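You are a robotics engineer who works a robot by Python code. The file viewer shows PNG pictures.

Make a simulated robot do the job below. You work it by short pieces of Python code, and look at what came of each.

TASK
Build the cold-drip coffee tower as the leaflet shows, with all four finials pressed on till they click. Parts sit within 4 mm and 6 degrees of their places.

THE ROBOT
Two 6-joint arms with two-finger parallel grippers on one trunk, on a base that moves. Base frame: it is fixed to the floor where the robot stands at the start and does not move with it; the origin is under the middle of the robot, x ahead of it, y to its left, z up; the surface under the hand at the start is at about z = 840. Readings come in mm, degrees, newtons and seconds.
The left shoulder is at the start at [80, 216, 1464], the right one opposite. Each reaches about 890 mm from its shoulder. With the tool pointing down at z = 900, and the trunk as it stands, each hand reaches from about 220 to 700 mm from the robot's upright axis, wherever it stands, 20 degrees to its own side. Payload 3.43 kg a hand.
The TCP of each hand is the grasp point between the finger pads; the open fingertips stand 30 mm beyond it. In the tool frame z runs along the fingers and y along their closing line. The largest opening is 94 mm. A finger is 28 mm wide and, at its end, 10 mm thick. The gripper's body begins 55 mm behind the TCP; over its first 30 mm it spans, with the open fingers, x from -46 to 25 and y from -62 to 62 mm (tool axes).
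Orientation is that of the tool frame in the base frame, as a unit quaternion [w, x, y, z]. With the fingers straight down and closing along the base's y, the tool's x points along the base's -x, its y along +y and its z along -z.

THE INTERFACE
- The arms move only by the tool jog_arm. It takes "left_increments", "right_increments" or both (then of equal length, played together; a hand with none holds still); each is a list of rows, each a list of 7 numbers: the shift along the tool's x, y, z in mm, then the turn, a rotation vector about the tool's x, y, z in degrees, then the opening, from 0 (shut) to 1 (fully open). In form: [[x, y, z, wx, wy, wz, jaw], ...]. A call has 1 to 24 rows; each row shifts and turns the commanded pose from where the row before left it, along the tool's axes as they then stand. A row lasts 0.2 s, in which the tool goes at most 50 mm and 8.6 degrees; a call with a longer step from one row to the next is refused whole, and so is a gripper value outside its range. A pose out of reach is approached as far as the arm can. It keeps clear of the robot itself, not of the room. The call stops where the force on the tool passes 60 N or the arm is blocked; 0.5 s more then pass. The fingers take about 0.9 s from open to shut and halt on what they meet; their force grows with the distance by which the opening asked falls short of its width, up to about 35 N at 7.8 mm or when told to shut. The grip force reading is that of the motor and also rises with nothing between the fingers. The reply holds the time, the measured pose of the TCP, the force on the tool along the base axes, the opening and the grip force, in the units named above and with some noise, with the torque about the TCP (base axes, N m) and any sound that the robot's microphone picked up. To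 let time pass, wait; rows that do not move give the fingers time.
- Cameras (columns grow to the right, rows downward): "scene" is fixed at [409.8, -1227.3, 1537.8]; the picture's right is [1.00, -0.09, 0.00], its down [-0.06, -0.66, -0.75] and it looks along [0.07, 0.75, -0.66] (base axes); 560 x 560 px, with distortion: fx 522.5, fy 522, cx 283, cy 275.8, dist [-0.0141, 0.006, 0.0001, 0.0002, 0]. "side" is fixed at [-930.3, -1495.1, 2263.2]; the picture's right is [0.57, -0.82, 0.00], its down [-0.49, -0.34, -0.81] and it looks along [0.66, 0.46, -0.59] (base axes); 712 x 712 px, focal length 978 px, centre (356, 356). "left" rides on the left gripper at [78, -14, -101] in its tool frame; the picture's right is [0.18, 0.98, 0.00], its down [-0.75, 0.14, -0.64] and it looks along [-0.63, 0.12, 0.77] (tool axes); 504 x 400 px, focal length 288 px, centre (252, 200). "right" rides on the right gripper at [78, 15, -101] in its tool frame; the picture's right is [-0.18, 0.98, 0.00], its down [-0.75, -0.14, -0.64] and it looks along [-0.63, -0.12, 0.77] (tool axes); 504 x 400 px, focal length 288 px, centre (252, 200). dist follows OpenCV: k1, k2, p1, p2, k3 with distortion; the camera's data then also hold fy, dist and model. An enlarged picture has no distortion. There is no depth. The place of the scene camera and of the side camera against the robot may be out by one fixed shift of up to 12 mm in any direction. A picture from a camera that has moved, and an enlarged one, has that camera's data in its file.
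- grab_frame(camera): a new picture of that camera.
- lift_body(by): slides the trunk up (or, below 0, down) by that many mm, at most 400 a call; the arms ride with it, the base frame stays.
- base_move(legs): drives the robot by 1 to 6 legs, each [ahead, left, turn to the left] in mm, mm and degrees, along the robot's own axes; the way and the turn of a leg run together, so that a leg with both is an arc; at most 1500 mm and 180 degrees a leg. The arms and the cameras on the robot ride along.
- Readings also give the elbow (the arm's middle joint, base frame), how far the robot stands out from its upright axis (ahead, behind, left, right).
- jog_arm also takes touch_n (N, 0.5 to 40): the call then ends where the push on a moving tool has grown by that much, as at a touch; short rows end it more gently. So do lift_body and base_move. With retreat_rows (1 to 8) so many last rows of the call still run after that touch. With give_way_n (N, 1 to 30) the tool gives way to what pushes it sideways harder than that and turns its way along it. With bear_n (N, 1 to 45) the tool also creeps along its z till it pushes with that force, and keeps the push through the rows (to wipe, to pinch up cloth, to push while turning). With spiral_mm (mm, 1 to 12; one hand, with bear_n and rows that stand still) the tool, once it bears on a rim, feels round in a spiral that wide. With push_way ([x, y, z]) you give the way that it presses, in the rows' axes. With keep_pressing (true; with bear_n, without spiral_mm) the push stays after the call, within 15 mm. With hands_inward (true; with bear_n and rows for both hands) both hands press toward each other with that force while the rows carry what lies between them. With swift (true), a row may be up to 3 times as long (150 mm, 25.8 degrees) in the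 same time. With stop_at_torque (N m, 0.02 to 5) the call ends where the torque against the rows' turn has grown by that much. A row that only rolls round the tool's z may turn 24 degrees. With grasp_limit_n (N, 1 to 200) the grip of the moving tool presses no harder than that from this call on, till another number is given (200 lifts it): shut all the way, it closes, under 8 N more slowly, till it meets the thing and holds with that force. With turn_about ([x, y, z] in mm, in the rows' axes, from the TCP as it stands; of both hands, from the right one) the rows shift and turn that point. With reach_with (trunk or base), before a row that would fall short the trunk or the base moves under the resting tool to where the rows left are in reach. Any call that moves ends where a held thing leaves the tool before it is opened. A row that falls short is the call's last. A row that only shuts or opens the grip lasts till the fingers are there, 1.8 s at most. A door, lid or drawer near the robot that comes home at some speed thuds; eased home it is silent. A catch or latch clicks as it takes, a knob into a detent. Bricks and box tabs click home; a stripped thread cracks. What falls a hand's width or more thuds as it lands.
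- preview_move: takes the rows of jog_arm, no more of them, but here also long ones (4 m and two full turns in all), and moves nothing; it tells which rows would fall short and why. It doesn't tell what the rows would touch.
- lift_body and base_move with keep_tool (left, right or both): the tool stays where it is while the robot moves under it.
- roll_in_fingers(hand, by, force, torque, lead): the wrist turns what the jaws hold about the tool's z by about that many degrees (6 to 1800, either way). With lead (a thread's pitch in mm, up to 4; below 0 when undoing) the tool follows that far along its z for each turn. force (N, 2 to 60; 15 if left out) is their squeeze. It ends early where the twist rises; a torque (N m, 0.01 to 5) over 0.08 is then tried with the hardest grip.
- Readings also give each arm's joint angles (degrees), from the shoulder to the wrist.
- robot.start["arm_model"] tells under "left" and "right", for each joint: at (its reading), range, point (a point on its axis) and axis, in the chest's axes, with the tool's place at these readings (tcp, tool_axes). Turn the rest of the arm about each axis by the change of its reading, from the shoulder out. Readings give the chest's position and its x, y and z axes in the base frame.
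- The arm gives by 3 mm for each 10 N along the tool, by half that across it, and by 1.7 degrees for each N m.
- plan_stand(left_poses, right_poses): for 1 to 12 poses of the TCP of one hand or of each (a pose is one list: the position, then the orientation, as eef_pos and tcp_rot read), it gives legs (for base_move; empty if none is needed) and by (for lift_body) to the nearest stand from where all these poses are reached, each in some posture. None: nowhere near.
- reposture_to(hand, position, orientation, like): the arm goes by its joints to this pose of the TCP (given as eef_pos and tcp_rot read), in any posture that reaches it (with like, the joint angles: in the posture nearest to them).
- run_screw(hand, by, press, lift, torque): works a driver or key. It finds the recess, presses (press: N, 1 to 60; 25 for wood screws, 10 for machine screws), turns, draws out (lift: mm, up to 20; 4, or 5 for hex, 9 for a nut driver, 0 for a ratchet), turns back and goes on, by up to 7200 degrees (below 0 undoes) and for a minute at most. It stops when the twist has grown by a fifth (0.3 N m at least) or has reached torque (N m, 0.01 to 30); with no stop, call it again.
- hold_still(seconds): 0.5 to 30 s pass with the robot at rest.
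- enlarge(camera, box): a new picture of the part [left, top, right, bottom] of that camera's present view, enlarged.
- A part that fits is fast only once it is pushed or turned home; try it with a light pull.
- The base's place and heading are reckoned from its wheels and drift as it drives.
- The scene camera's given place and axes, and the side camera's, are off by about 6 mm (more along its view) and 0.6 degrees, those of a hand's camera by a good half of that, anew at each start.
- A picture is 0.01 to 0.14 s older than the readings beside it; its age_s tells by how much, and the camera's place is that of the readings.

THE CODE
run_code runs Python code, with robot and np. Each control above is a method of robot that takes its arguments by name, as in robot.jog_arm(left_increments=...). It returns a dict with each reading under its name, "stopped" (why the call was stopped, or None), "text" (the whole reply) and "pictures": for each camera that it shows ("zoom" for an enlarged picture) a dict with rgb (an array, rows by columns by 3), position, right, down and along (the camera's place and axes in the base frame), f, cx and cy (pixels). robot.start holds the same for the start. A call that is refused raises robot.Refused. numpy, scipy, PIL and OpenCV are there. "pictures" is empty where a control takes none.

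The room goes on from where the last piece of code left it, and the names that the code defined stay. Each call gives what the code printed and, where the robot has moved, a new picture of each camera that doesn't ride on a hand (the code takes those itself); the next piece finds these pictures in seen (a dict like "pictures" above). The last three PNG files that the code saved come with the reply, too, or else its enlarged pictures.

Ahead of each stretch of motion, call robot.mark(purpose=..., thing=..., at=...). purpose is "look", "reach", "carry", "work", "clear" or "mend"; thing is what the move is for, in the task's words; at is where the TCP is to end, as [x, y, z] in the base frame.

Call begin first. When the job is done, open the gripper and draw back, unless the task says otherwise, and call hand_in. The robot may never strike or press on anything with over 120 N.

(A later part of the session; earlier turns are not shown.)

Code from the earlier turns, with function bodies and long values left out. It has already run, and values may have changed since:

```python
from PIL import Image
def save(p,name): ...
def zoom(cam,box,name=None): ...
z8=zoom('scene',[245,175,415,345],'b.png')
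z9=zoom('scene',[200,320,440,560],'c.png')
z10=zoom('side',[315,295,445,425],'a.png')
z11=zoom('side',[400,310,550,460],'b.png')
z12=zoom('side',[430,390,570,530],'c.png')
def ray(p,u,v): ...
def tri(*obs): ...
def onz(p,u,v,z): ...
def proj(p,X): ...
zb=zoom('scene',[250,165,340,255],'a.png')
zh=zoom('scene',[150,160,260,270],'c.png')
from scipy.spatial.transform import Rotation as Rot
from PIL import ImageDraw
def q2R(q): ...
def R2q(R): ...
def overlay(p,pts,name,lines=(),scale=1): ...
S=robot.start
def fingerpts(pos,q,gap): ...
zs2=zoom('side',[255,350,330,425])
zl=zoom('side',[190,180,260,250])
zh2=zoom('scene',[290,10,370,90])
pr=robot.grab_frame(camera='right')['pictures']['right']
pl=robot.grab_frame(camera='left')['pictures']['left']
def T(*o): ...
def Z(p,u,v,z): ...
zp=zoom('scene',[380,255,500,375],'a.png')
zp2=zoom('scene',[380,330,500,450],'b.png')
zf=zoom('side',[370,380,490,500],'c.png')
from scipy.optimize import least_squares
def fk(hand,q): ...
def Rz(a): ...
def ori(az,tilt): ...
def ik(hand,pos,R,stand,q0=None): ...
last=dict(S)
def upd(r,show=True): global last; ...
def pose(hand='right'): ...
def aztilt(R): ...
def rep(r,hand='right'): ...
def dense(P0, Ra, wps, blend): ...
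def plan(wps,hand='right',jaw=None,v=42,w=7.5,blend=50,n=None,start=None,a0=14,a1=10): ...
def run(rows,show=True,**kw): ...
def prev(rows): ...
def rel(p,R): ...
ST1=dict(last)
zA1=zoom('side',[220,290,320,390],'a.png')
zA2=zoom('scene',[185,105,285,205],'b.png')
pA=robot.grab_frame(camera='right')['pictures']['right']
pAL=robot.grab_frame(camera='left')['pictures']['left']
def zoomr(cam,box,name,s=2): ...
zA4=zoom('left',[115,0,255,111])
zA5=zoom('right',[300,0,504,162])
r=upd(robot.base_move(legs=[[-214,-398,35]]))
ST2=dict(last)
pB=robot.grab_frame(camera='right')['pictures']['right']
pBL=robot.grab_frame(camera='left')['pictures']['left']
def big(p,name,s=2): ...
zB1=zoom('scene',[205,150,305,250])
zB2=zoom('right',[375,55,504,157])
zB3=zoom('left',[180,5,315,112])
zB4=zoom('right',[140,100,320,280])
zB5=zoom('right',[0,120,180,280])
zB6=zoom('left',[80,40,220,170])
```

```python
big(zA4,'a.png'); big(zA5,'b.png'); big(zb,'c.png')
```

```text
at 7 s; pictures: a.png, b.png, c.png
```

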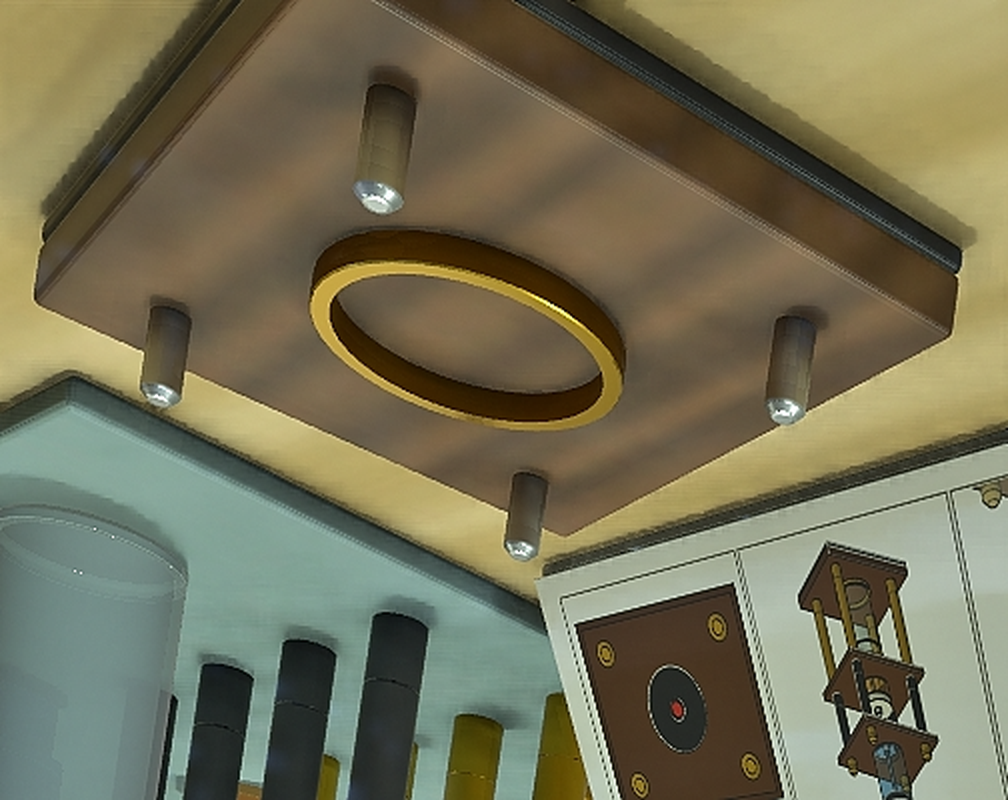

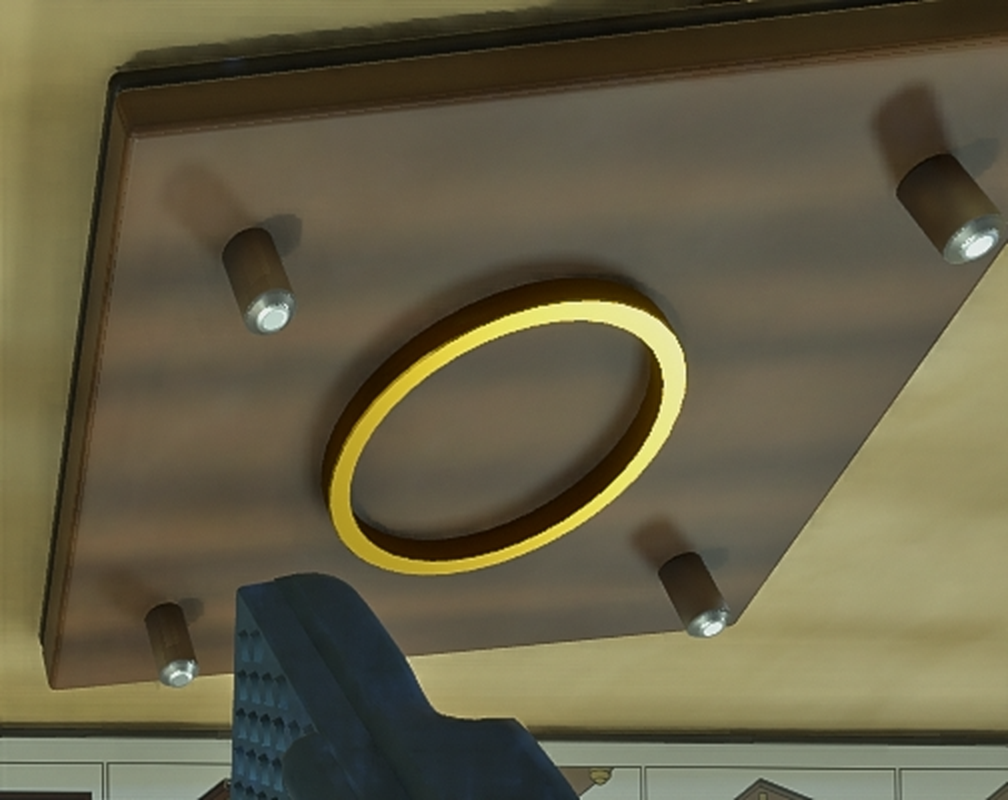

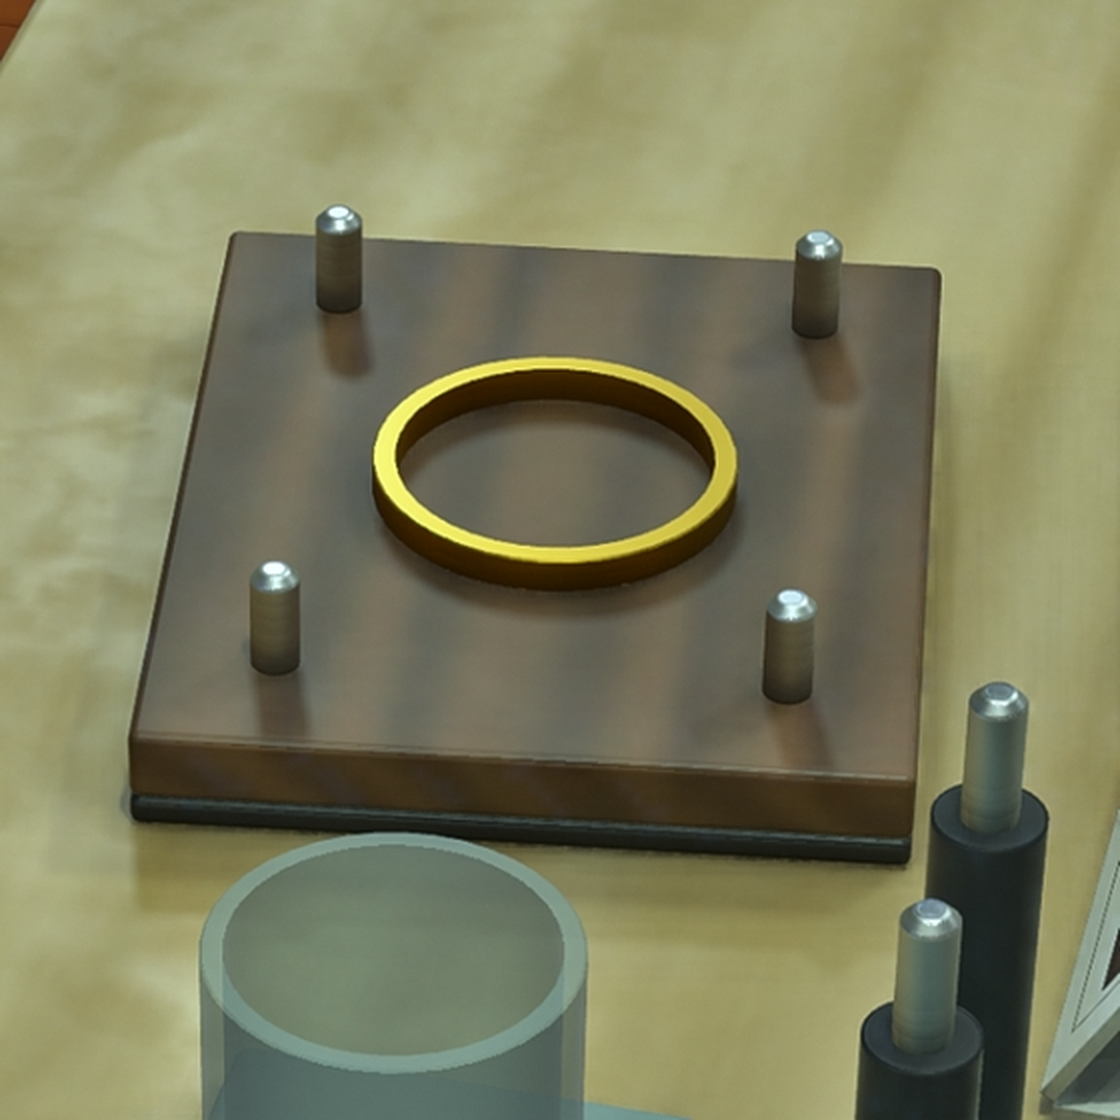

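```python
for p in (pB,zB2,zB4,zB5): print(p['position'],p['along'],p['right'])
def camR(p): 
    M=np.stack([p['right'],p['down'],p['along']],1);U,_,V=np.linalg.svd(M);return U@V
def stp(st,h): return np.array(st[h+'_eef_pos'],float),q2R(st[h+'_tcp_rot'])
for h,p in (('right',pB),('left',pBL)):
    P,R=stp(ST2,h);print(R.T@(p['position']-P),(R.T@camR(p)).round(4))
OBS=[] # cam, pic, epoch, name, u, v, sigma px, tool pose (for tool features)
def ob(cam,p,ep,d,s=1,sig=1.,tool=None):
    for n,(u,v) in d.items(): OBS.append((cam,p,ep,n,u/s,v/s,sig,tool))
ob('scene',zb,0,dict(NL=(338,213),FL=(819,238),NR=(274,569),FR=(791,597),b1=(997,692),b2=(931,909)),2,.6)
ob('side',zA1,0,dict(NL=(128,353),NR=(357,501)))
ob('left',zA4,0,dict(NL=(378,203),FL=(785,415),NR=(160,398),FR=(520,551)),2)
ob('right',zA5,0,dict(NR=(272,318),NL=(977,245),FR=(179,677),FL=(711,628)),2,.7)
ob('right',zB2,1,dict(NR=(415,467),NL=(865,711)),2)
ob('left',zB3,1,dict(NR=(180,396),NL=(740,391),FR=(342,587),FL=(813,593)),2)
ob('right',zB4,1,dict(b2=(368,457),b1=(585,521)),2,.7)
ob('right',zB5,1,dict(b4=(269,204),g4=(102,709),b2=(992,414),R_NL=(85,226),R_FL=(62,395),L_NR=(462,326),L_FR=(389,465)),2,.7)
ob('left',zB6,1,dict(b4=(119,520),b3=(257,536),b1=(551,568),g1=(615,743),NR=(839,107),FR=(970,267)),2)
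ob('scene',z8,0,dict(b1=(281,152),b2=(263,209),b3=(243,272),b4=(221,340),g1=(416,94),g2=(403,152),g3=(388,215),g4=(373,286)))
ob('side',z10,0,dict(b1=(213,210),b2=(290,271),b3=(371,335),b4=(453,401),g1=(347,56),g2=(427,115),g3=(510,176),g4=(595,240)))
ob('scene',zp,0,dict(L_NL=(172,84),L_FL=(404,121),L_NR=(154,288),L_FR=(408,333)))
ob('scene',zp2,0,dict(R_NL=(140,99),R_FL=(410,150),R_NR=(115,384),R_FR=(416,447)))
ob('side',z11,0,dict(L_FL=(195,81),L_FR=(347,191),L_NR=(207,255),R_FL=(455,268),R_FR=(625,391),R_NL=(314,335),R_NR=(482,462)))
ob('scene',z9,0,dict(red=(197,215),stem=(506,364),white=(95,311),black=(321,279),f3=(387,410)))
ob('side',z12,0,dict(red=(296,171),stem=(615,130),white=(160,460),black=(307,264),f3=(516,304)))
ob('scene',zh,0,dict(_fp=(190,288),_fm=(237,286)),tool=stp(S,'right'))
ob('scene',zh2,0,dict(_fp=(261,273),_fm=(309,272)),tool=stp(S,'left'))
ob('side',zs2,0,dict(_fp=(546,211),_fm=(588,177),_b0=(407,155),_b1=(341,127),_b2=(184,60),_b3=(120,33)),tool=stp(S,'right'))
ob('side',zl,0,dict(_fp=(488,310),_fm=(531,286),_b0=(358,250),_b1=(301,231),_b2=(161,183)),tool=stp(S,'left'))
ob('scene',zA2,0,dict(_fp=(197,339),_fm=(241,324)),tool=stp(ST1,'right'))
ob('side',zA1,0,dict(_fp=(486,287),_fm=(517,252)),tool=stp(ST1,'right'))
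ob('scene',zB1,1,dict(_fp=(653,694),_fm=(740,629)),2,tool=stp(ST2,'right'))
ob('right',pr,0,dict(_b0=(128,635),_b1=(271,621),_b2=(664,583),_b3=(847,565)),2,.7,tool='own')
ob('left',pl,0,dict(_b0=(136,569),_b1=(331,587),_b2=(751,629),_b3=(905,644)),2,.7,tool='own')
ob('right',zB4,1,dict(_tmp=(166,231),_tmm=(254,412)),2,1.5,tool='own')
ob('right',zA5,0,dict(_tpp=(237,588)),2,1.5,tool='own')
ob('left',zB6,1,dict(_tmp=(535,476)),2,1.5,tool='own')
NOM={}
for h,ps,sts in (('right',[pr,pA,pB],[S,ST1,ST2]),('left',[pl,pAL,pBL],[S,ST1,ST2])):
    NOM[h]=(np.mean([stp(s,h)[1].T@(p['position']-stp(s,h)[0]) for p,s in zip(ps,sts)],0),Rot.from_matrix([stp(s,h)[1].T@camR(p) for p,s in zip(ps,sts)]).mean().as_matrix())
print(NOM)
```

```text
[ 344.  -532.8 1104.7] [ 0.808   0.3056 -0.5037] [-0.3176  0.946   0.0644]
[ 344.  -532.8 1104.7] [ 0.808   0.3056 -0.5037] [-0.3176  0.946   0.0644]
[ 344.  -532.8 1104.7] [ 0.808   0.3056 -0.5037] [-0.3176  0.946   0.0644]
[ 344.  -532.8 1104.7] [ 0.808   0.3056 -0.5037] [-0.3176  0.946   0.0644]
[  78.24069686   14.3933534  -101.29311296] [[-0.1827 -0.7526 -0.6326]
 [ 0.9832 -0.1407 -0.1166]
 [-0.0012 -0.6433  0.7656]]
[ 77.97502965 -14.02303353 -99.9008973 ] [[ 0.185  -0.7535 -0.6309]
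 [ 0.9827  0.1409  0.1199]
 [-0.0014 -0.6422  0.7666]]
{'right': (array([  78.71857133,   14.42829447, -100.79830294]), array([[-1.83528299e-01, -7.53256648e-01, -6.31602554e-01],
       [ 9.83014398e-01, -1.40788321e-01, -1.17734200e-01],
       [-2.38194185e-04, -6.42481962e-01,  7.66300771e-01]])), 'left': (array([  77.4634798 ,  -13.68015985, -100.69732544]), array([[ 0.18486981, -0.75383238, -0.63052351],
       [ 0.98276243,  0.14110282,  0.11944873],
       [-0.00107567, -0.64173728,  0.7669238 ]]))}
at 7 s; pictures: none, as the robot has not moved
```

```python
def toolof(p,h='right'):
    t,Q=NOM[h];R=camR(p)@Q.T;return np.array(p['position'])-R@t,R
for i,o in enumerate(OBS):
    if isinstance(o[7],tuple):
        for st,h,p in ((S,'right',pr),(S,'left',pl),(ST1,'right',pA),(ST2,'right',pB)):
            if np.allclose(o[7][0],st[h+'_eef_pos']): OBS[i]=o[:7]+(toolof(p,h),)
CAL={}
def rv(v): return Rot.from_rotvec(np.radians(v)).as_matrix()
C0=np.array([500,-400,0.])
def e0(X,C): return Rz(C['odo'][2])@(X-C0)+C0+[C['odo'][0],C['odo'][1],0]
def campose(cam,p,ep,C):
    P=np.array(p['position'],float);R=camR(p) if 'R' not in p else p['R']
    d=C[cam]
    if cam in('scene','side'):
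        P=P+d[:3]+C['shift'];R=R@rv(d[3:]);ep=0
    else:
        P=P+R@d[:3];R=R@rv(d[3:])
    if ep==0: P=e0(P,C);R=Rz(C['odo'][2])@R
    return P,R
def toolpt(n,C):
    f,b,t=C['f'],C['b'],C['t']
    return np.array({'_fp':[f[0],f[1],f[2]],'_fm':[-f[0],f[1],f[2]],'_b0':[b[0],-b[1],b[3]],'_b1':[b[0],-b[2],b[3]],'_b2':[b[0],b[2],b[3]],'_b3':[b[0],b[1],b[3]],
      '_tmp':[t[0],-t[1],t[2]],'_tmm':[-t[0],-t[1],t[2]],'_tpp':[t[0],t[1],t[2]]}[n])
PRI=dict(scene=([0]*6,[5,5,5,.5,.5,.5]),side=([0]*6,[5,5,5,.5,.5,.5]),left=([0]*6,[2.5,2.5,2.5,.3,.3,.3]),right=([0]*6,[2.5,2.5,2.5,.3,.3,.3]),shift=([0]*3,[7]*3),odo=([0]*3,[20,20,2]),
  f=([8,-67,-45],[5,5,10]),b=([24,52,33,-63],[5,5,5,10]),t=([13,47,30],[1.5,.7,.5]))
LEVEL=[['NL','FL','NR','FR'],['b1','b2','b3','b4'],['g1','g2','g3','g4'],['L_NL','L_FL','L_NR','L_FR','R_NL','R_FL','R_NR','R_FR']]
W={}
def adjust(verbose=True):
    names=sorted({o[3] for o in OBS if o[3][0]!='_'})
    for o in OBS: o[1]['R']=camR(o[1])
    for n in names:
        if n not in W: W[n]=tri(*[(o[1],o[4],o[5]) for o in OBS if o[3]==n])[0]
    keys=list(PRI)
    def unpack(x):
        C={};i=0
        for k in keys: m=len(PRI[k][0]);C[k]=x[i:i+m];i+=m
        return C,dict(zip(names,x[i:].reshape(-1,3)))
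    def res(x,det=False):
        C,Wp=unpack(x);out=[];cache={};D=[]
        for cam,p,ep,n,u,v,sig,tool in OBS:
            if id(p) not in cache: cache[id(p)]=campose(cam,p,ep,C)
            P,R=cache[id(p)]
            if n[0]=='_':
                if isinstance(tool,str): t,Q=NOM[cam];Rt=p['R']@Q.T;Pt=p['position']-Rt@t
                else: Pt,Rt=tool
                X=Pt+Rt@toolpt(n,C)
                if ep==0: X=e0(X,C)
            else: X=Wp[n]
            d=R.T@(X-P);e=np.array([p['cx']+p['f']*d[0]/d[2]-u,p['cy']+p['f']*d[1]/d[2]-v])
            s=np.hypot(sig,.15*p['f']/d[2]);out+=list(e/s);D.append((cam,n,(e*d[2]/p['f']).round(2)))
        for k in keys: out+=list((C[k]-PRI[k][0])/PRI[k][1])
        for g in LEVEL:
            z=np.array([Wp[n][2] for n in g]);out+=list((z-z.mean())/.2)
        return D if det else np.array(out)
    x0=np.concatenate([CAL.get(k,np.array(PRI[k][0],float)) for k in keys]+[W[n] for n in names])
    s=least_squares(res,x0,loss='soft_l1',x_scale='jac',max_nfev=40)
    C,Wp=unpack(s.x);CAL.update(C);W.update(Wp)
    cov=np.sqrt(np.diag(np.linalg.inv(s.jac.T@s.jac)));Cs,Ws=unpack(cov)
    if verbose:
        print('cost',s.cost,len(s.fun))
        for k in keys: print(k,C[k].round(2),'+-',Cs[k].round(2))
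        for n in names: print(n,Wp[n].round(1),Ws[n].round(1))
    print('big residuals mm',[d for d in res(s.x,True) if np.linalg.norm(d[2])>.6])
np.set_printoptions(suppress=True,linewidth=200)
adjust()
```

```text
cost 6982.084044369631 282
scene [ 2.48  9.47 -3.66 -0.04  0.73 -0.15] +- [4.11 4.76 4.24 0.12 0.14 0.09]
side [ 2.43 -1.37 -0.45  0.18 -0.06 -0.15] +- [4.25 4.32 4.09 0.09 0.1  0.08]
left [-0.1  -1.46  1.01 -0.55 -0.48  0.6 ] +- [0.22 0.8  1.05 0.11 0.08 0.11]
right [ 1.28 -1.69 -1.87 -0.83 -0.62  0.  ] +- [0.28 0.85 1.05 0.15 0.12 0.08]
shift [ 2.79  3.02 -1.9 ] +- [3.99 4.5  4.51]
odo [-2.25 -7.14 -0.14] +- [0.41 0.5  0.12]
f [  7.53 -62.68 -51.78] +- [0.15 0.55 1.17]
b [ 25.69  39.62  21.74 -68.33] +- [0.61 0.19 0.14 1.18]
t [13.59 48.27 27.36] +- [0.43 0.48 1.67]
FL [ 604.9 -170.2  884.7] [1.  0.8 1.2]
FR [ 581.7 -288.1  884.7] [0.9 0.7 1.2]
L_FL [ 827.6 -545.2  895.7] [3.9 5.4 4.8]
L_FR [ 790.3 -651.8  890.8] [1.5 1.1 1.7]
L_NL [  309.5 -1561.9  1521.9] [ 7090.2 21924.5  4651.2]
L_NR [ 704.8 -620.7  890. ] [1.2 0.8 1.5]
NL [ 514.3 -153.1  884.5] [1.  0.7 1.2]
NR [ 491.3 -270.8  884.3] [0.9 0.5 1.2]
R_FL [ 763.2 -726.4  890.5] [1.5 1.1 1.7]
R_FR [ 718.2 -842.5  897.2] [2.2 1.6 3. ]
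R_NL [ 678.  -695.5  889.8] [1.2 0.9 1.5]
R_NR [ 635.2 -810.3  894.3] [1.5 1.3 2.5]
b1 [ 583.9 -449.3  978.4] [0.7 0.6 1.3]
b2 [ 565.5 -500.8  978.3] [0.7 0.5 1.3]
b3 [ 546.7 -552.3  978.4] [0.8 0.7 1.3]
b4 [ 528.  -603.9  978.4] [0.8 0.5 1.3]
black [ 534.6 -837.4  877.9] [1.3 1.1 2. ]
f3 [ 554.8 -923.7  884.5] [1.5 1.2 2.1]
g1 [ 649.  -472.  1029.6] [1.  1.  1.7]
g2 [ 630.7 -525.9 1024.6] [1.8 5.8 4. ]
g3 [ 611.8 -575.5 1028.1] [1.2 1.  1.8]
g4 [ 592.6 -627.6 1028.9] [0.9 0.6 1.4]
red [ 455.3 -864.2  996.8] [1.1 1.  1.9]
stem [ 606.  -935.8  948.9] [1.7 1.3 2.3]
white [ 398.5 -844.3  875. ] [1.1 1.  1.8]
big residuals mm [('scene', 'NL', array([-0.58,  0.71])), ('scene', 'FL', array([0.19, 0.63])), ('scene', 'NR', array([-0.98,  0.66])), ('side', 'NL', array([ 0.6 , -2.14])), ('side', 'NR', array([-0.14, -1.67])), ('left', 'NL', array([-0.04,  1.55])), ('left', 'FL', array([-0.24,  0.71])), ('left', 'NR', array([0.02, 0.63])), ('left', 'NR', array([ 0.65, -0.13])), ('left', 'FR', array([ 0.13, -0.71])), ('right', 'b2', array([0.7 , 0.03])), ('left', 'b4', array([-1.03, -0.39])), ('left', 'b3', array([ 0.1 , -0.61])), ('left', 'b1', array([-1.07, -0.75])), ('left', 'g1', array([-0.97, -0.23])), ('left', 'NR', array([0.1 , 0.75])), ('scene', 'b1', array([-0.28, -1.  ])), ('scene', 'b2', array([-0.09, -0.69])), ('scene', 'b3', array([-0. , -0.8])), ('scene', 'g1', array([-0.31, -2.49])), ('scene', 'g2', array([0.2 , 2.98])), ('scene', 'g3', array([ 0.44, -0.82])), ('scene', 'g4', array([-0.01, -1.48])), ('side', 'b1', array([ 0.79, -0.17])), ('side', 'b2', array([0.87, 0.17])), ('side', 'g1', array([ 0.31, -0.82])), ('side', 'g2', array([2.06, 4.13])), ('side', 'g3', array([-0.18,  0.84])), ('scene', 'L_NL', array([ -0.12, 235.86])), ('scene', 'R_FL', array([ 0.54, -0.48])),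 ('side', 'L_FL', array([ 3.47, -0.13])), ('side', 'R_FL', array([-1.42,  0.55])), ('side', 'R_FR', array([ 0.46, -1.32])), ('side', 'R_NL', array([-1.04,  0.16])), ('side', 'R_NR', array([ 0.32, -1.13])), ('scene', 'red', array([-0.03,  1.5 ])), ('scene', 'stem', array([0.02, 2.29])), ('scene', 'white', array([-0.02,  3.22])), ('scene', 'black', array([-0.02,  2.51])), ('scene', 'f3', array([0.03, 2.58])), ('scene', '_fm', array([ 0.81, -0.29])), ('scene', '_fp', array([0.09, 0.61])), ('scene', '_fm', array([0.22, 0.57])), ('scene', '_fp', array([-0.61, -0.85])), ('scene', '_fm', array([-0.33, -0.81])), ('side', '_fp', array([-1.41,  0.81])), ('side', '_fm', array([-1.2 ,  0.81])), ('scene', '_fp', array([ 0.13, -1.76])), ('scene', '_fm', array([ 0.1 , -1.63])), ('right', '_tmp', array([ 1.26, -0.11])), ('right', '_tmm', array([ 0.94, -0.47]))]
at 7 s; pictures: none, as the robot has not moved
```

```python
ob('side',z11,0,dict(L_NL=(57,141)),sig=2)
W.clear();CAL.clear()
import inspect
_ls=least_squares
def least_squares(f,x0,**k):
    if k.get('loss')=='soft_l1':
        x0=_ls(f,x0,x_scale='jac',max_nfev=30).x
    return _ls(f,x0,**k)
adjust()
```

```text
cost 53.9167678485918 284
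scene [ 6.75  4.95  5.13 -0.6   0.42 -0.31] +- [4.88 4.25 4.95 0.07 0.09 0.07]
side [-2.11 -1.85 -6.52  0.25  0.01 -0.22] +- [4.56 4.14 5.56 0.07 0.08 0.06]
left [-0.82 -2.6   5.32  0.04 -0.18  0.26] +- [0.18 0.35 0.75 0.07 0.06 0.08]
right [ 1.09 -2.91  2.8  -0.41 -0.47 -0.26] +- [0.22 0.42 0.74 0.11 0.1  0.07]
shift [ 5.    4.04 -0.76] +- [4.74 4.2  4.99]
odo [-2.92 -7.19 -0.07] +- [0.34 0.4  0.11]
f [  7.55 -63.85 -49.1 ] +- [0.12 0.42 0.54]
b [ 24.32  39.38  21.63 -63.97] +- [0.44 0.18 0.12 0.69]
t [13.63 47.66 29.91] +- [0.27 0.33 0.46]
FL [ 604.1 -170.4  879.6] [0.8 0.7 0.6]
FR [ 581.9 -287.9  879.6] [0.7 0.6 0.6]
L_FL [ 837.9 -536.8  883.3] [1.  1.1 0.8]
L_FR [ 797.4 -650.1  883.3] [0.9 0.9 0.8]
L_NL [ 750.4 -506.7  883.3] [0.8 1.  0.8]
L_NR [ 710.2 -619.3  883.3] [0.8 0.8 0.8]
NL [ 513.5 -153.8  879.6] [0.8 0.5 0.6]
NR [ 491.5 -271.4  879.6] [0.7 0.5 0.6]
R_FL [ 770.4 -725.7  883.4] [0.9 0.9 0.8]
R_FR [ 730.3 -838.7  883.3] [0.9 1.  0.8]
R_NL [ 683.6 -695.   883.3] [0.7 0.8 0.8]
R_NR [ 643.4 -808.   883.3] [0.8 0.9 0.8]
b1 [ 586.  -447.7  973.4] [0.5 0.5 0.6]
b2 [ 567.9 -499.3  973.5] [0.5 0.5 0.6]
b3 [ 549.3 -551.5  973.4] [0.6 0.6 0.6]
b4 [ 531.2 -602.8  973.5] [0.7 0.5 0.6]
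black [ 540.  -836.5  870.5] [1.1 0.9 1.3]
f3 [ 561.8 -922.7  875.6] [1.1 1.  1.3]
g1 [ 652.3 -470.5 1023.3] [0.7 0.7 0.7]
g2 [ 633.9 -522.3 1023.3] [0.7 0.7 0.7]
g3 [ 615.3 -574.2 1023.4] [0.7 0.7 0.7]
g4 [ 597.  -626.2 1023.4] [0.6 0.5 0.7]
red [ 459.3 -863.5  990.5] [0.9 0.9 1.2]
stem [ 615.4 -933.6  938.5] [1.2 1.1 1.4]
white [ 400.8 -844.7  869.9] [1.  0.8 1.1]
big residuals mm [('side', 'NL', array([-0.02, -0.63])), ('side', 'NR', array([-0.41, -0.77])), ('left', 'FR', array([0.5 , 0.38])), ('right', 'NR', array([-0.74, -0.08])), ('right', 'NL', array([-0.27, -0.56])), ('left', 'NR', array([ 0.28, -0.56])), ('left', 'b4', array([-0.62,  0.01])), ('left', 'b1', array([-0.56,  0.24])), ('scene', 'b1', array([-0.31, -0.85])), ('scene', 'b4', array([ 0.61, -0.27])), ('scene', 'red', array([-0.02,  0.84])), ('side', '_fp', array([-0.91,  0.08])), ('side', '_fm', array([-0.67,  0.07])), ('scene', '_fp', array([-0.01, -0.88])), ('scene', '_fm', array([-0.12, -0.67])), ('right', '_tmp', array([ 0.79, -0.24]))]
at 7 s; pictures: none, as the robot has not moved
```

```python
from scipy.ndimage import map_coordinates,gaussian_filter
def cc(p,cam,ep=1):
    P,R=campose(cam,p,ep,CAL);return dict(rgb=p['rgb'],position=P,right=R[:,0],down=R[:,1],along=R[:,2],f=p['f'],cx=p['cx'],cy=p['cy'])
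def projs(p,X):
    d=np.array(X,float)-p['position'];w=d@p['along']
    return np.stack([p['cx']+p['f']*(d@p['right'])/w,p['cy']+p['f']*(d@p['down'])/w],-1)
def circ(c,r,n=72,R=np.eye(3)):
    a=np.linspace(0,2*np.pi,n+1);return np.array(c)+r*np.stack([np.cos(a),np.sin(a),0*a],1)@R.T
def edge(p,uv,nr,k):
    if 'g' not in p: p['g']=[gaussian_filter(p['rgb'][...,i].astype(float),.7) for i in range(3)]
    t=np.arange(-k-.5,k+.51,.25);Q=uv[:,None,:]+t[None,:,None]*nr[:,None,:]
    G=np.sqrt(sum(np.gradient(map_coordinates(g,[Q[...,1]-.5,Q[...,0]-.5],order=1,mode='nearest'),axis=1)**2 for g in p['g']))
    i=G[:,2:-2].argmax(1)+2;H,Wd=p['rgb'].shape[:2]
    ok=(uv[:,0]>2)&(uv[:,0]<Wd-2)&(uv[:,1]>2)&(uv[:,1]<H-2)&(i>2)&(i<len(t)-3)
    return uv+t[i][:,None]*nr,ok&(G.max(1)>.5)
def fitcirc(ps,c,r,ks=(5,3,2),fixz=False,fixr=False):
    x=np.r_[c,r].astype(float);x0=x.copy()
    for k in ks:
        D=[]
        for p in ps:
            uv=projs(p,circ(x[:3],x[3]));tg=np.gradient(uv,axis=0);nr=np.stack([tg[:,1],-tg[:,0]],1);nr/=np.linalg.norm(nr,axis=1)[:,None]
            e,ok=edge(p,uv,nr,k);D.append((p,e,nr,ok))
        f=lambda x:np.concatenate([((projs(p,circ(x[:3],x[3]))-e)*nr).sum(1)[ok] for p,e,nr,ok in D]+[[(x[2]-x0[2])*(100 if fixz else .01),(x[3]-x0[3])*(100 if fixr else .01)]])
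        s=_ls(f,x,loss='cauchy',f_scale=.7);x=s.x
    return x.round(2),round(float(np.median(abs(s.fun))),2)
def draw(p,name,circles=(),pts=(),lines=(),s=2,flip=False):
    im=Image.fromarray(p['rgb']);im=im.resize((im.width*s,im.height*s),Image.LANCZOS);d=ImageDraw.Draw(im)
    for c in circles:
        for u,v in projs(p,circ(c[:3],c[3],48))*s: d.ellipse([u-1.5,v-1.5,u+.5,v+.5],fill=(255,0,255))
    for X in pts:
        u,v=projs(p,X)*s-.5; d.line([u-5,v,u+5,v],fill=(255,0,0)); d.line([u,v-5,u,v+5],fill=(255,0,0))
    for L in lines: d.line([tuple(q) for q in projs(p,L)*s-.5],fill=(0,255,0))
    if flip: im=im.rotate(180)
    im.save(name)
cb,c8,c9,c10,c11,c12,cf=cc(zb,'scene'),cc(z8,'scene'),cc(z9,'scene'),cc(z10,'side'),cc(z11,'side'),cc(z12,'side'),cc(zf,'side')
cB4=cc(zB4,'right');cA1=cc(zA1,'side');cB3=cc(zB3,'left');cA5=cc(zA5,'right',0)
X,e=tri((cb,196.5,476),(c10,120,387));print(X,e,np.linalg.norm(onz(cb,100,474,X[2])-X))
CAR=fitcirc([cb,c10,cB4],X,np.linalg.norm(onz(cb,100,474,X[2])-X));print('carafe',CAR)
X,e=tri((cb,277.5,230),(cA1,346,399));print(X,e)
RO=fitcirc([cb,cA1,cB3,cA5],X,np.linalg.norm(onz(cb,186.5,230,X[2])-X));RI=fitcirc([cb,cA1,cB3,cA5],X,np.linalg.norm(onz(cb,198.5,230,X[2])-X));print('ring',RO,RI)
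print('pin centre',np.mean([W[k] for k in('NL','FL','NR','FR')],0))
print('base top',tri((cb,65.5,367),(cA1,355,610)),tri((cb,457,389),(cA1,662,435)),'table',tri((cb,66,410),(cA1,357,652)))
print('carafe bottom',tri((c8,120,342),(c10,122,568)))
draw(c10,'a.png',[CAR[0],[*CAR[0][:2],845,CAR[0][3]]]+[[*W[k][:2],z,r] for k in('g1','g4') for z,r in((845,9),(1000,9),(1021,4))]+[[*W[k][:2],z,r] for k in('b1','b3') for z,r in((845,9),(950,9))])
draw(cB4,'b.png',[CAR[0]]+[[*W[k][:2],z,r] for k in('g1','g2') for z,r in((845,9),(1000,9))]+[[*W[k][:2],z,r] for k in('b1','b2') for z,r in((845,9),(950,9),(971,4))])
draw(cB3,'c.png',[RO[0],RI[0]]+[[*W[k][:2],z,4] for k in('NL','FL','NR','FR') for z in(860,877.5)])
```

```text
[ 494.  -465.4  944.3] [0.1, 0.1] 28.813364954479045
carafe (array([ 494.07, -465.4 ,  944.7 ,   29.  ]), 0.27)
[ 548.  -221.   866.3] [0.3, 0.3]
ring (array([ 547.92, -221.19,  866.81,   33.66]), 0.28) (array([ 547.83, -221.54,  867.22,   29.67]), 0.47)
pin centre [ 547.73482797 -220.88057336  879.59690821]
base top (array([ 464.3, -291.4,  859.2]), [0.4, 0.4]) (array([ 600.8, -316.4,  859.8]), [0.1, 0.1]) table (array([ 464.3, -291.4,  840.9]), [0.2, 0.2])
carafe bottom (array([ 494.2, -465.1,  849.7]), [0.6, 0.6])
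at 7 s; pictures: a.png, b.png, c.png
```

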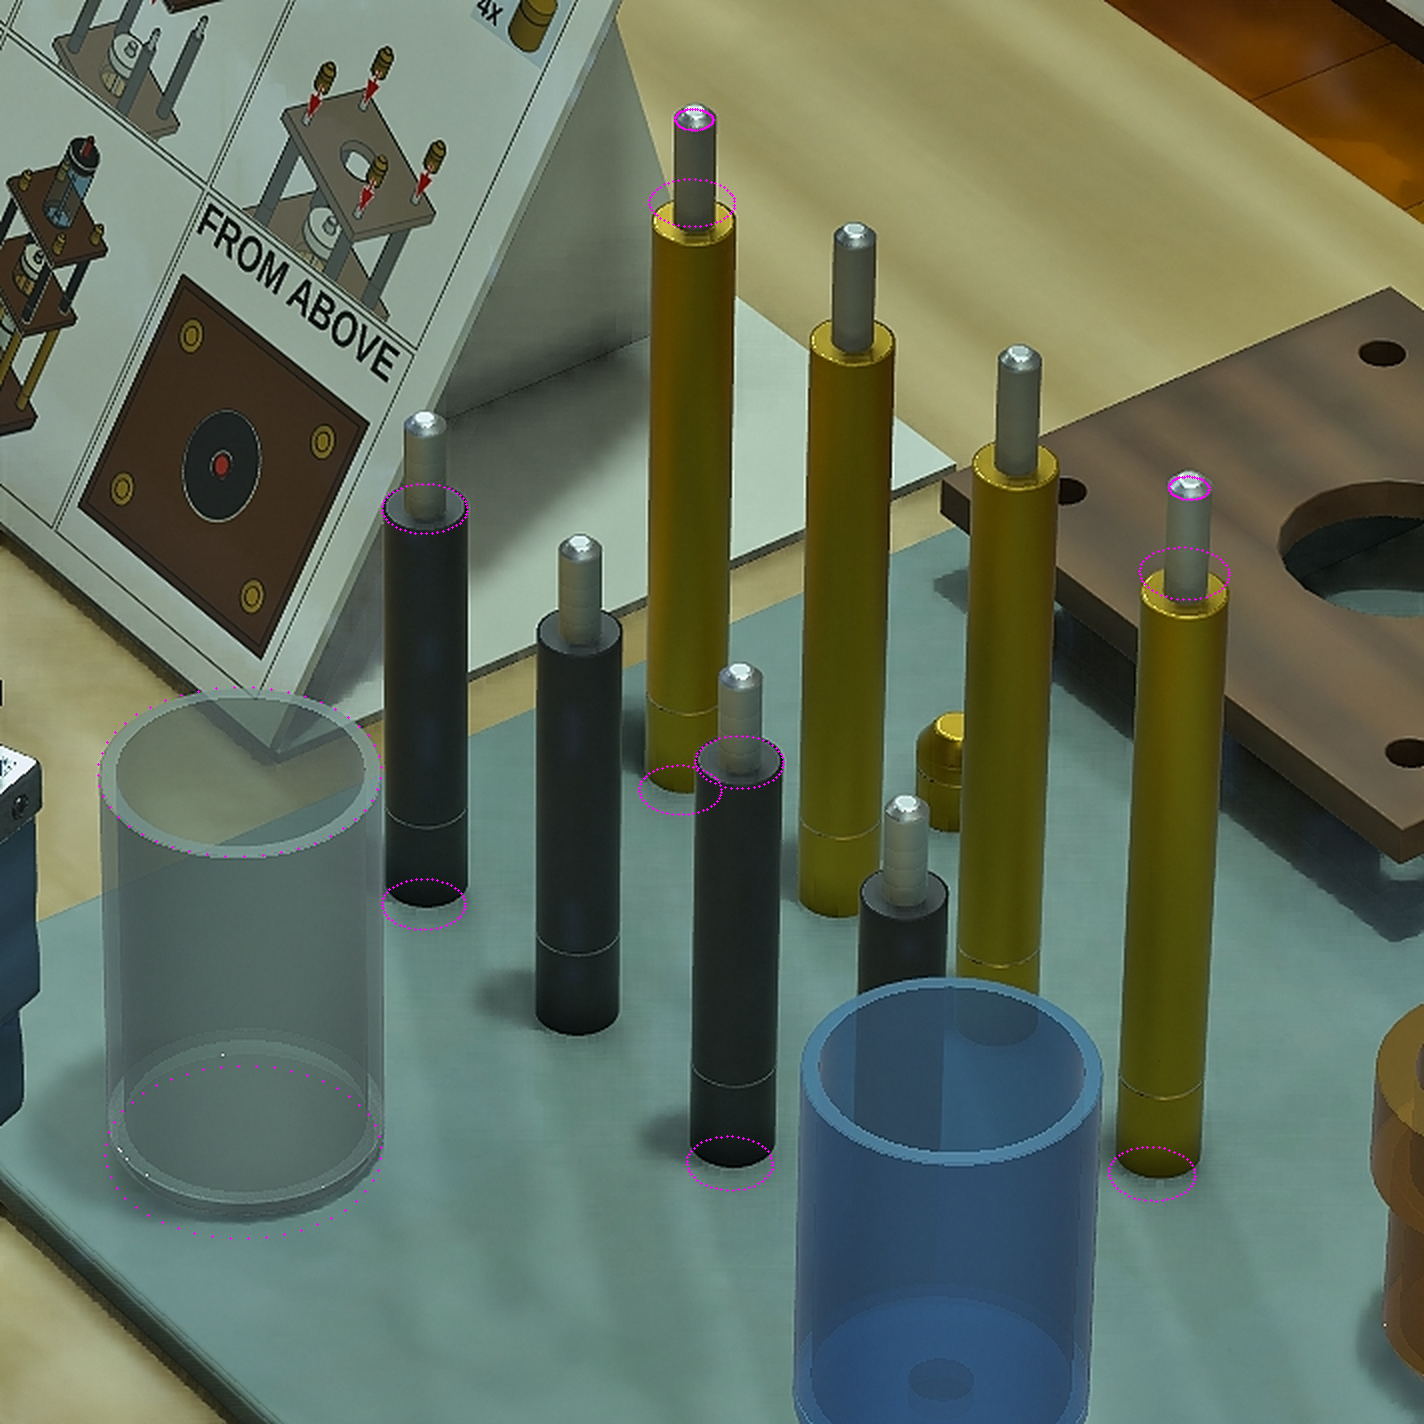

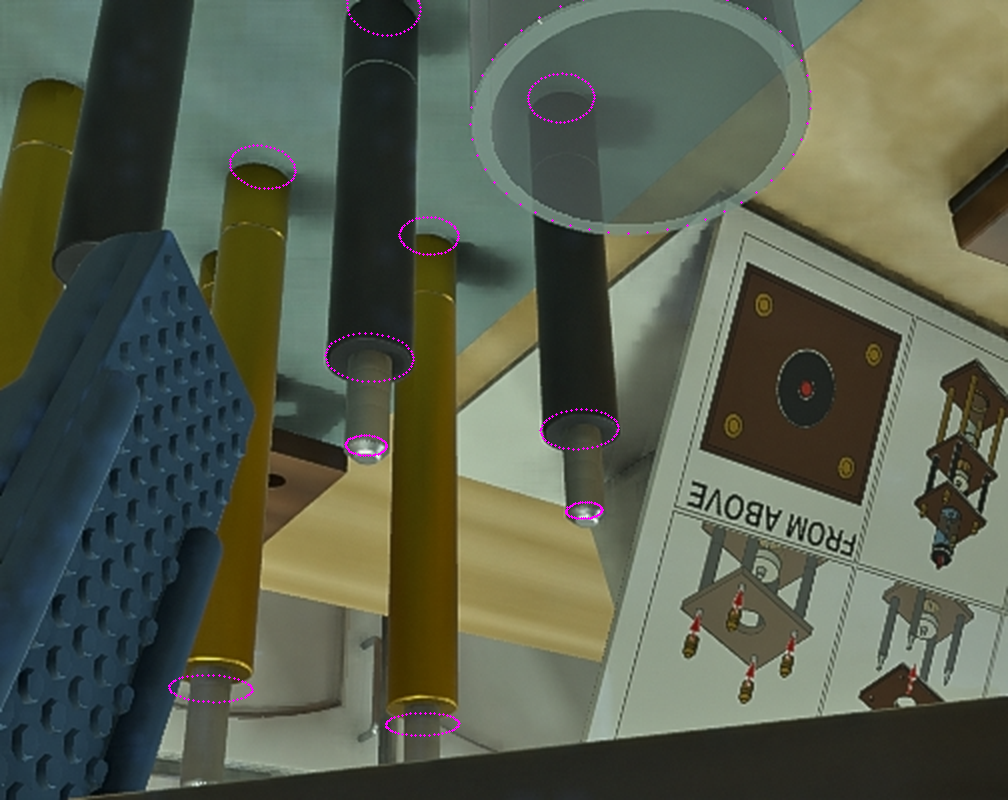

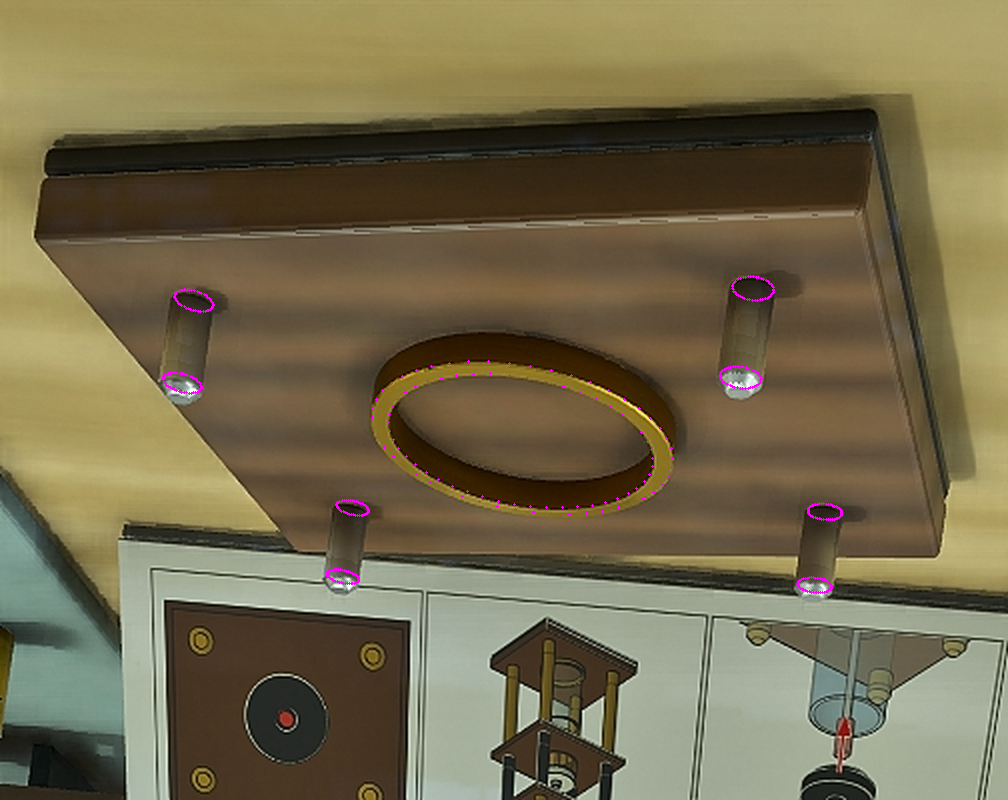

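```python
zc=zoom('right',[205,5,305,105]); big(zc,'a.png')
zc2=zoom('left',[90,38,160,118]); big(zc2,'b.png')
zc3=zoom('left',[215,35,285,85]); big(zc3,'c.png')
c_=cc(zc,'right')
print(fitcirc([c_],[494.1,-465.4,852],28.5,fixz=True), fitcirc([cc(zc3,'left')],RI[0][:3],29.6,fixz=True),fitcirc([cc(zc3,'left')],RO[0][:3],33.6,fixz=True))
```

```text
(array([ 493.73, -465.02,  852.  ,   28.01]), 0.71) (array([ 548.49, -221.8 ,  867.22,   29.84]), 0.24) (array([ 548.61, -221.91,  866.81,   34.17]), 0.44)
at 7 s; pictures: a.png, b.png, c.png
```

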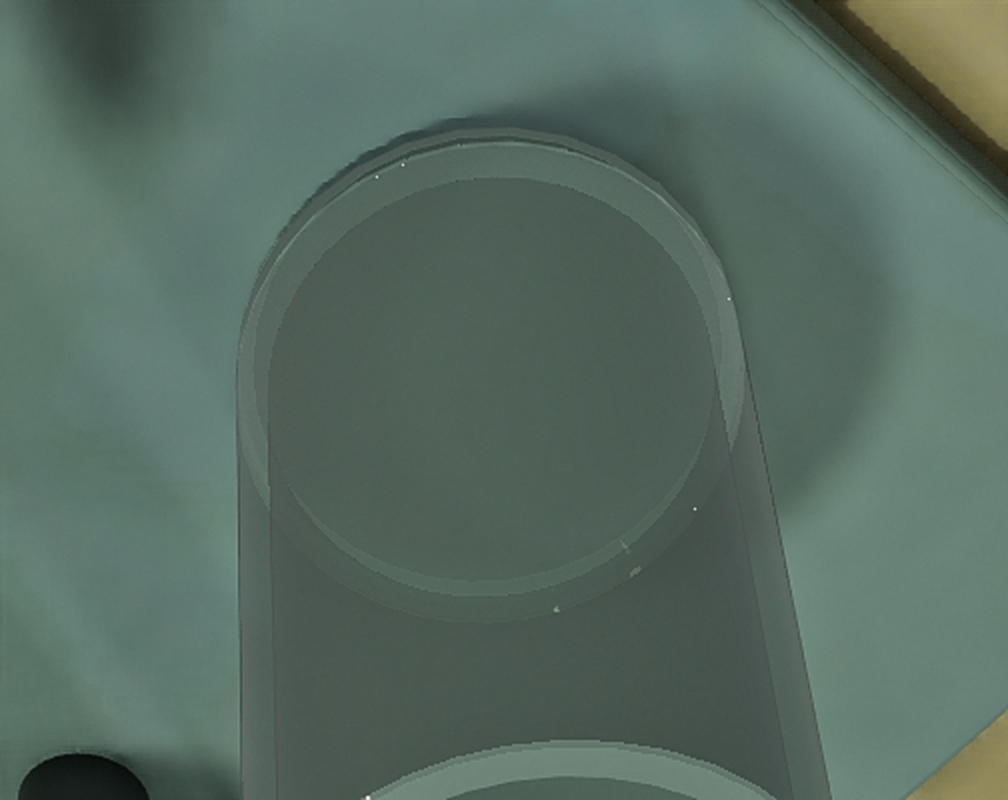

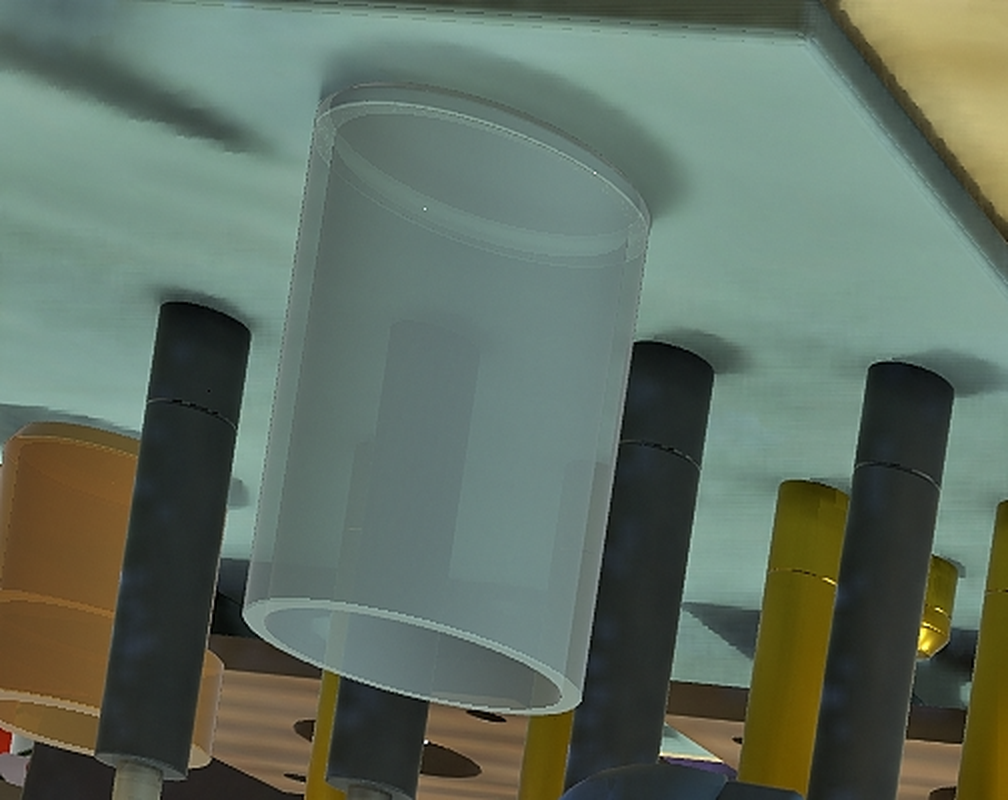

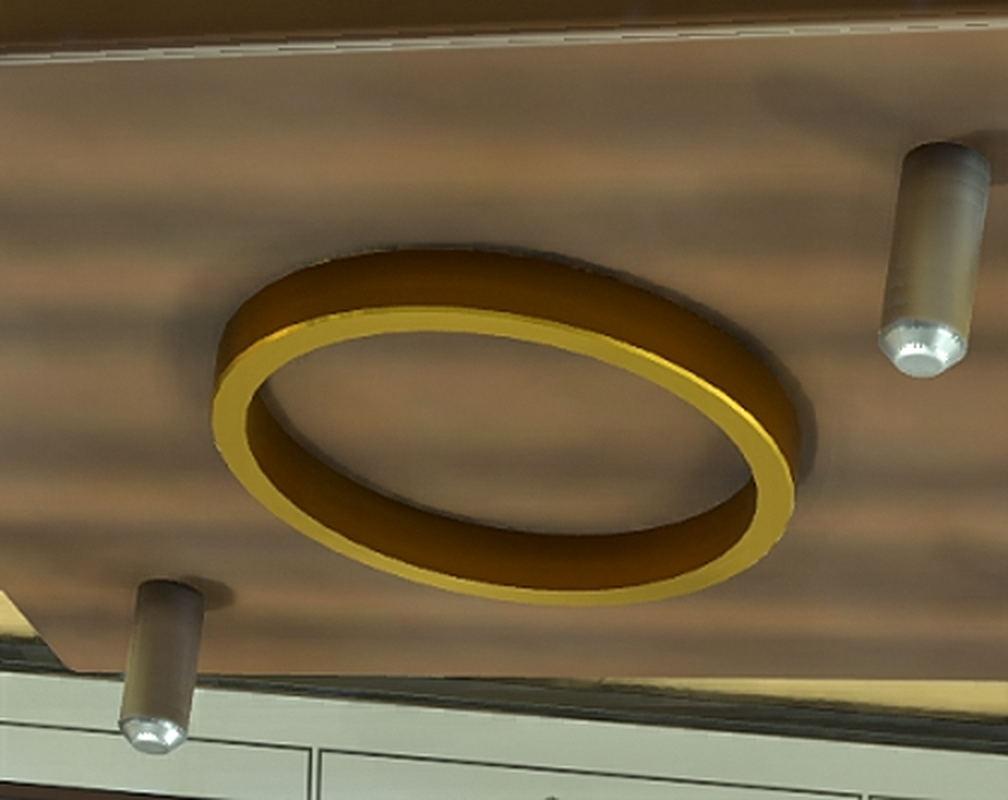

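```python
HIST=[]
def sync():
    # tool pose as mean of the reading and the hand camera's stated place
    p=robot.grab_frame(camera='right')['pictures']['right'];Pc,Rc=toolof(p);Pm,Rm=pose()
    HIST.append((Pm,Rm,p['position'],camR(p)))
    return p,Pc,Rc
def rep(r,hand='right'):
    p,R=pose(hand)
    print('t',last['time'],'stop',r.get('stopped'),'pos',p,'az/tilt/roll',np.array(aztilt(R)),'F',last[hand+'_contact_force'],'T',last[hand+'_torque'],'gap',last[hand+'_finger_gap'],'grip',last[hand+'_finger_force'],'chest',last['chest position'][2])
    ex=[l for l in r['text'].split('\n') if not l.startswith(('time','left_','right_','trunk','robot x','stands','chest','left joints','right joints'))]
    if ex: print('  ',ex)
R30=ori(30,20)
G=np.array([494.1,-465.4,930])
rows=plan([(G+[-6,-3.5,45],R30),(G,R30)],jaw=78/94,blend=35)
prev(rows)
robot.mark(purpose='reach',thing='carafe',at=list(G))
run(rows)
p,Pc,Rc=sync();print(Pc,aztilt(Rc))
c=cc(p,'right');draw(c,'a.png',[CAR[0],[*CAR[0][:2],852,29]],[W[k] for k in('b1','b2','b3','b4','g1','NL','NR','FR')])
print(fitcirc([c],CAR[0][:3],29,fixz=True,fixr=True))
```

```text
7 rows: every row is in reach
t 8.7 stop None pos [ 494.2 -467.1  929.6] az/tilt/roll [29.91 19.83  0.19] F [0.1, -0.5, 0.2] T [0.0, 0.0, 0.03] gap 78.1 grip 0.0 chest 1464.0
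[ 494.01778389 -466.8590292   931.26005414] (np.float64(29.99), np.float64(19.75), np.float64(0.27))
(array([ 496.94, -463.95,  944.7 ,   29.  ]), 0.67)
at 9 s; pictures: scene, side, a.png
```

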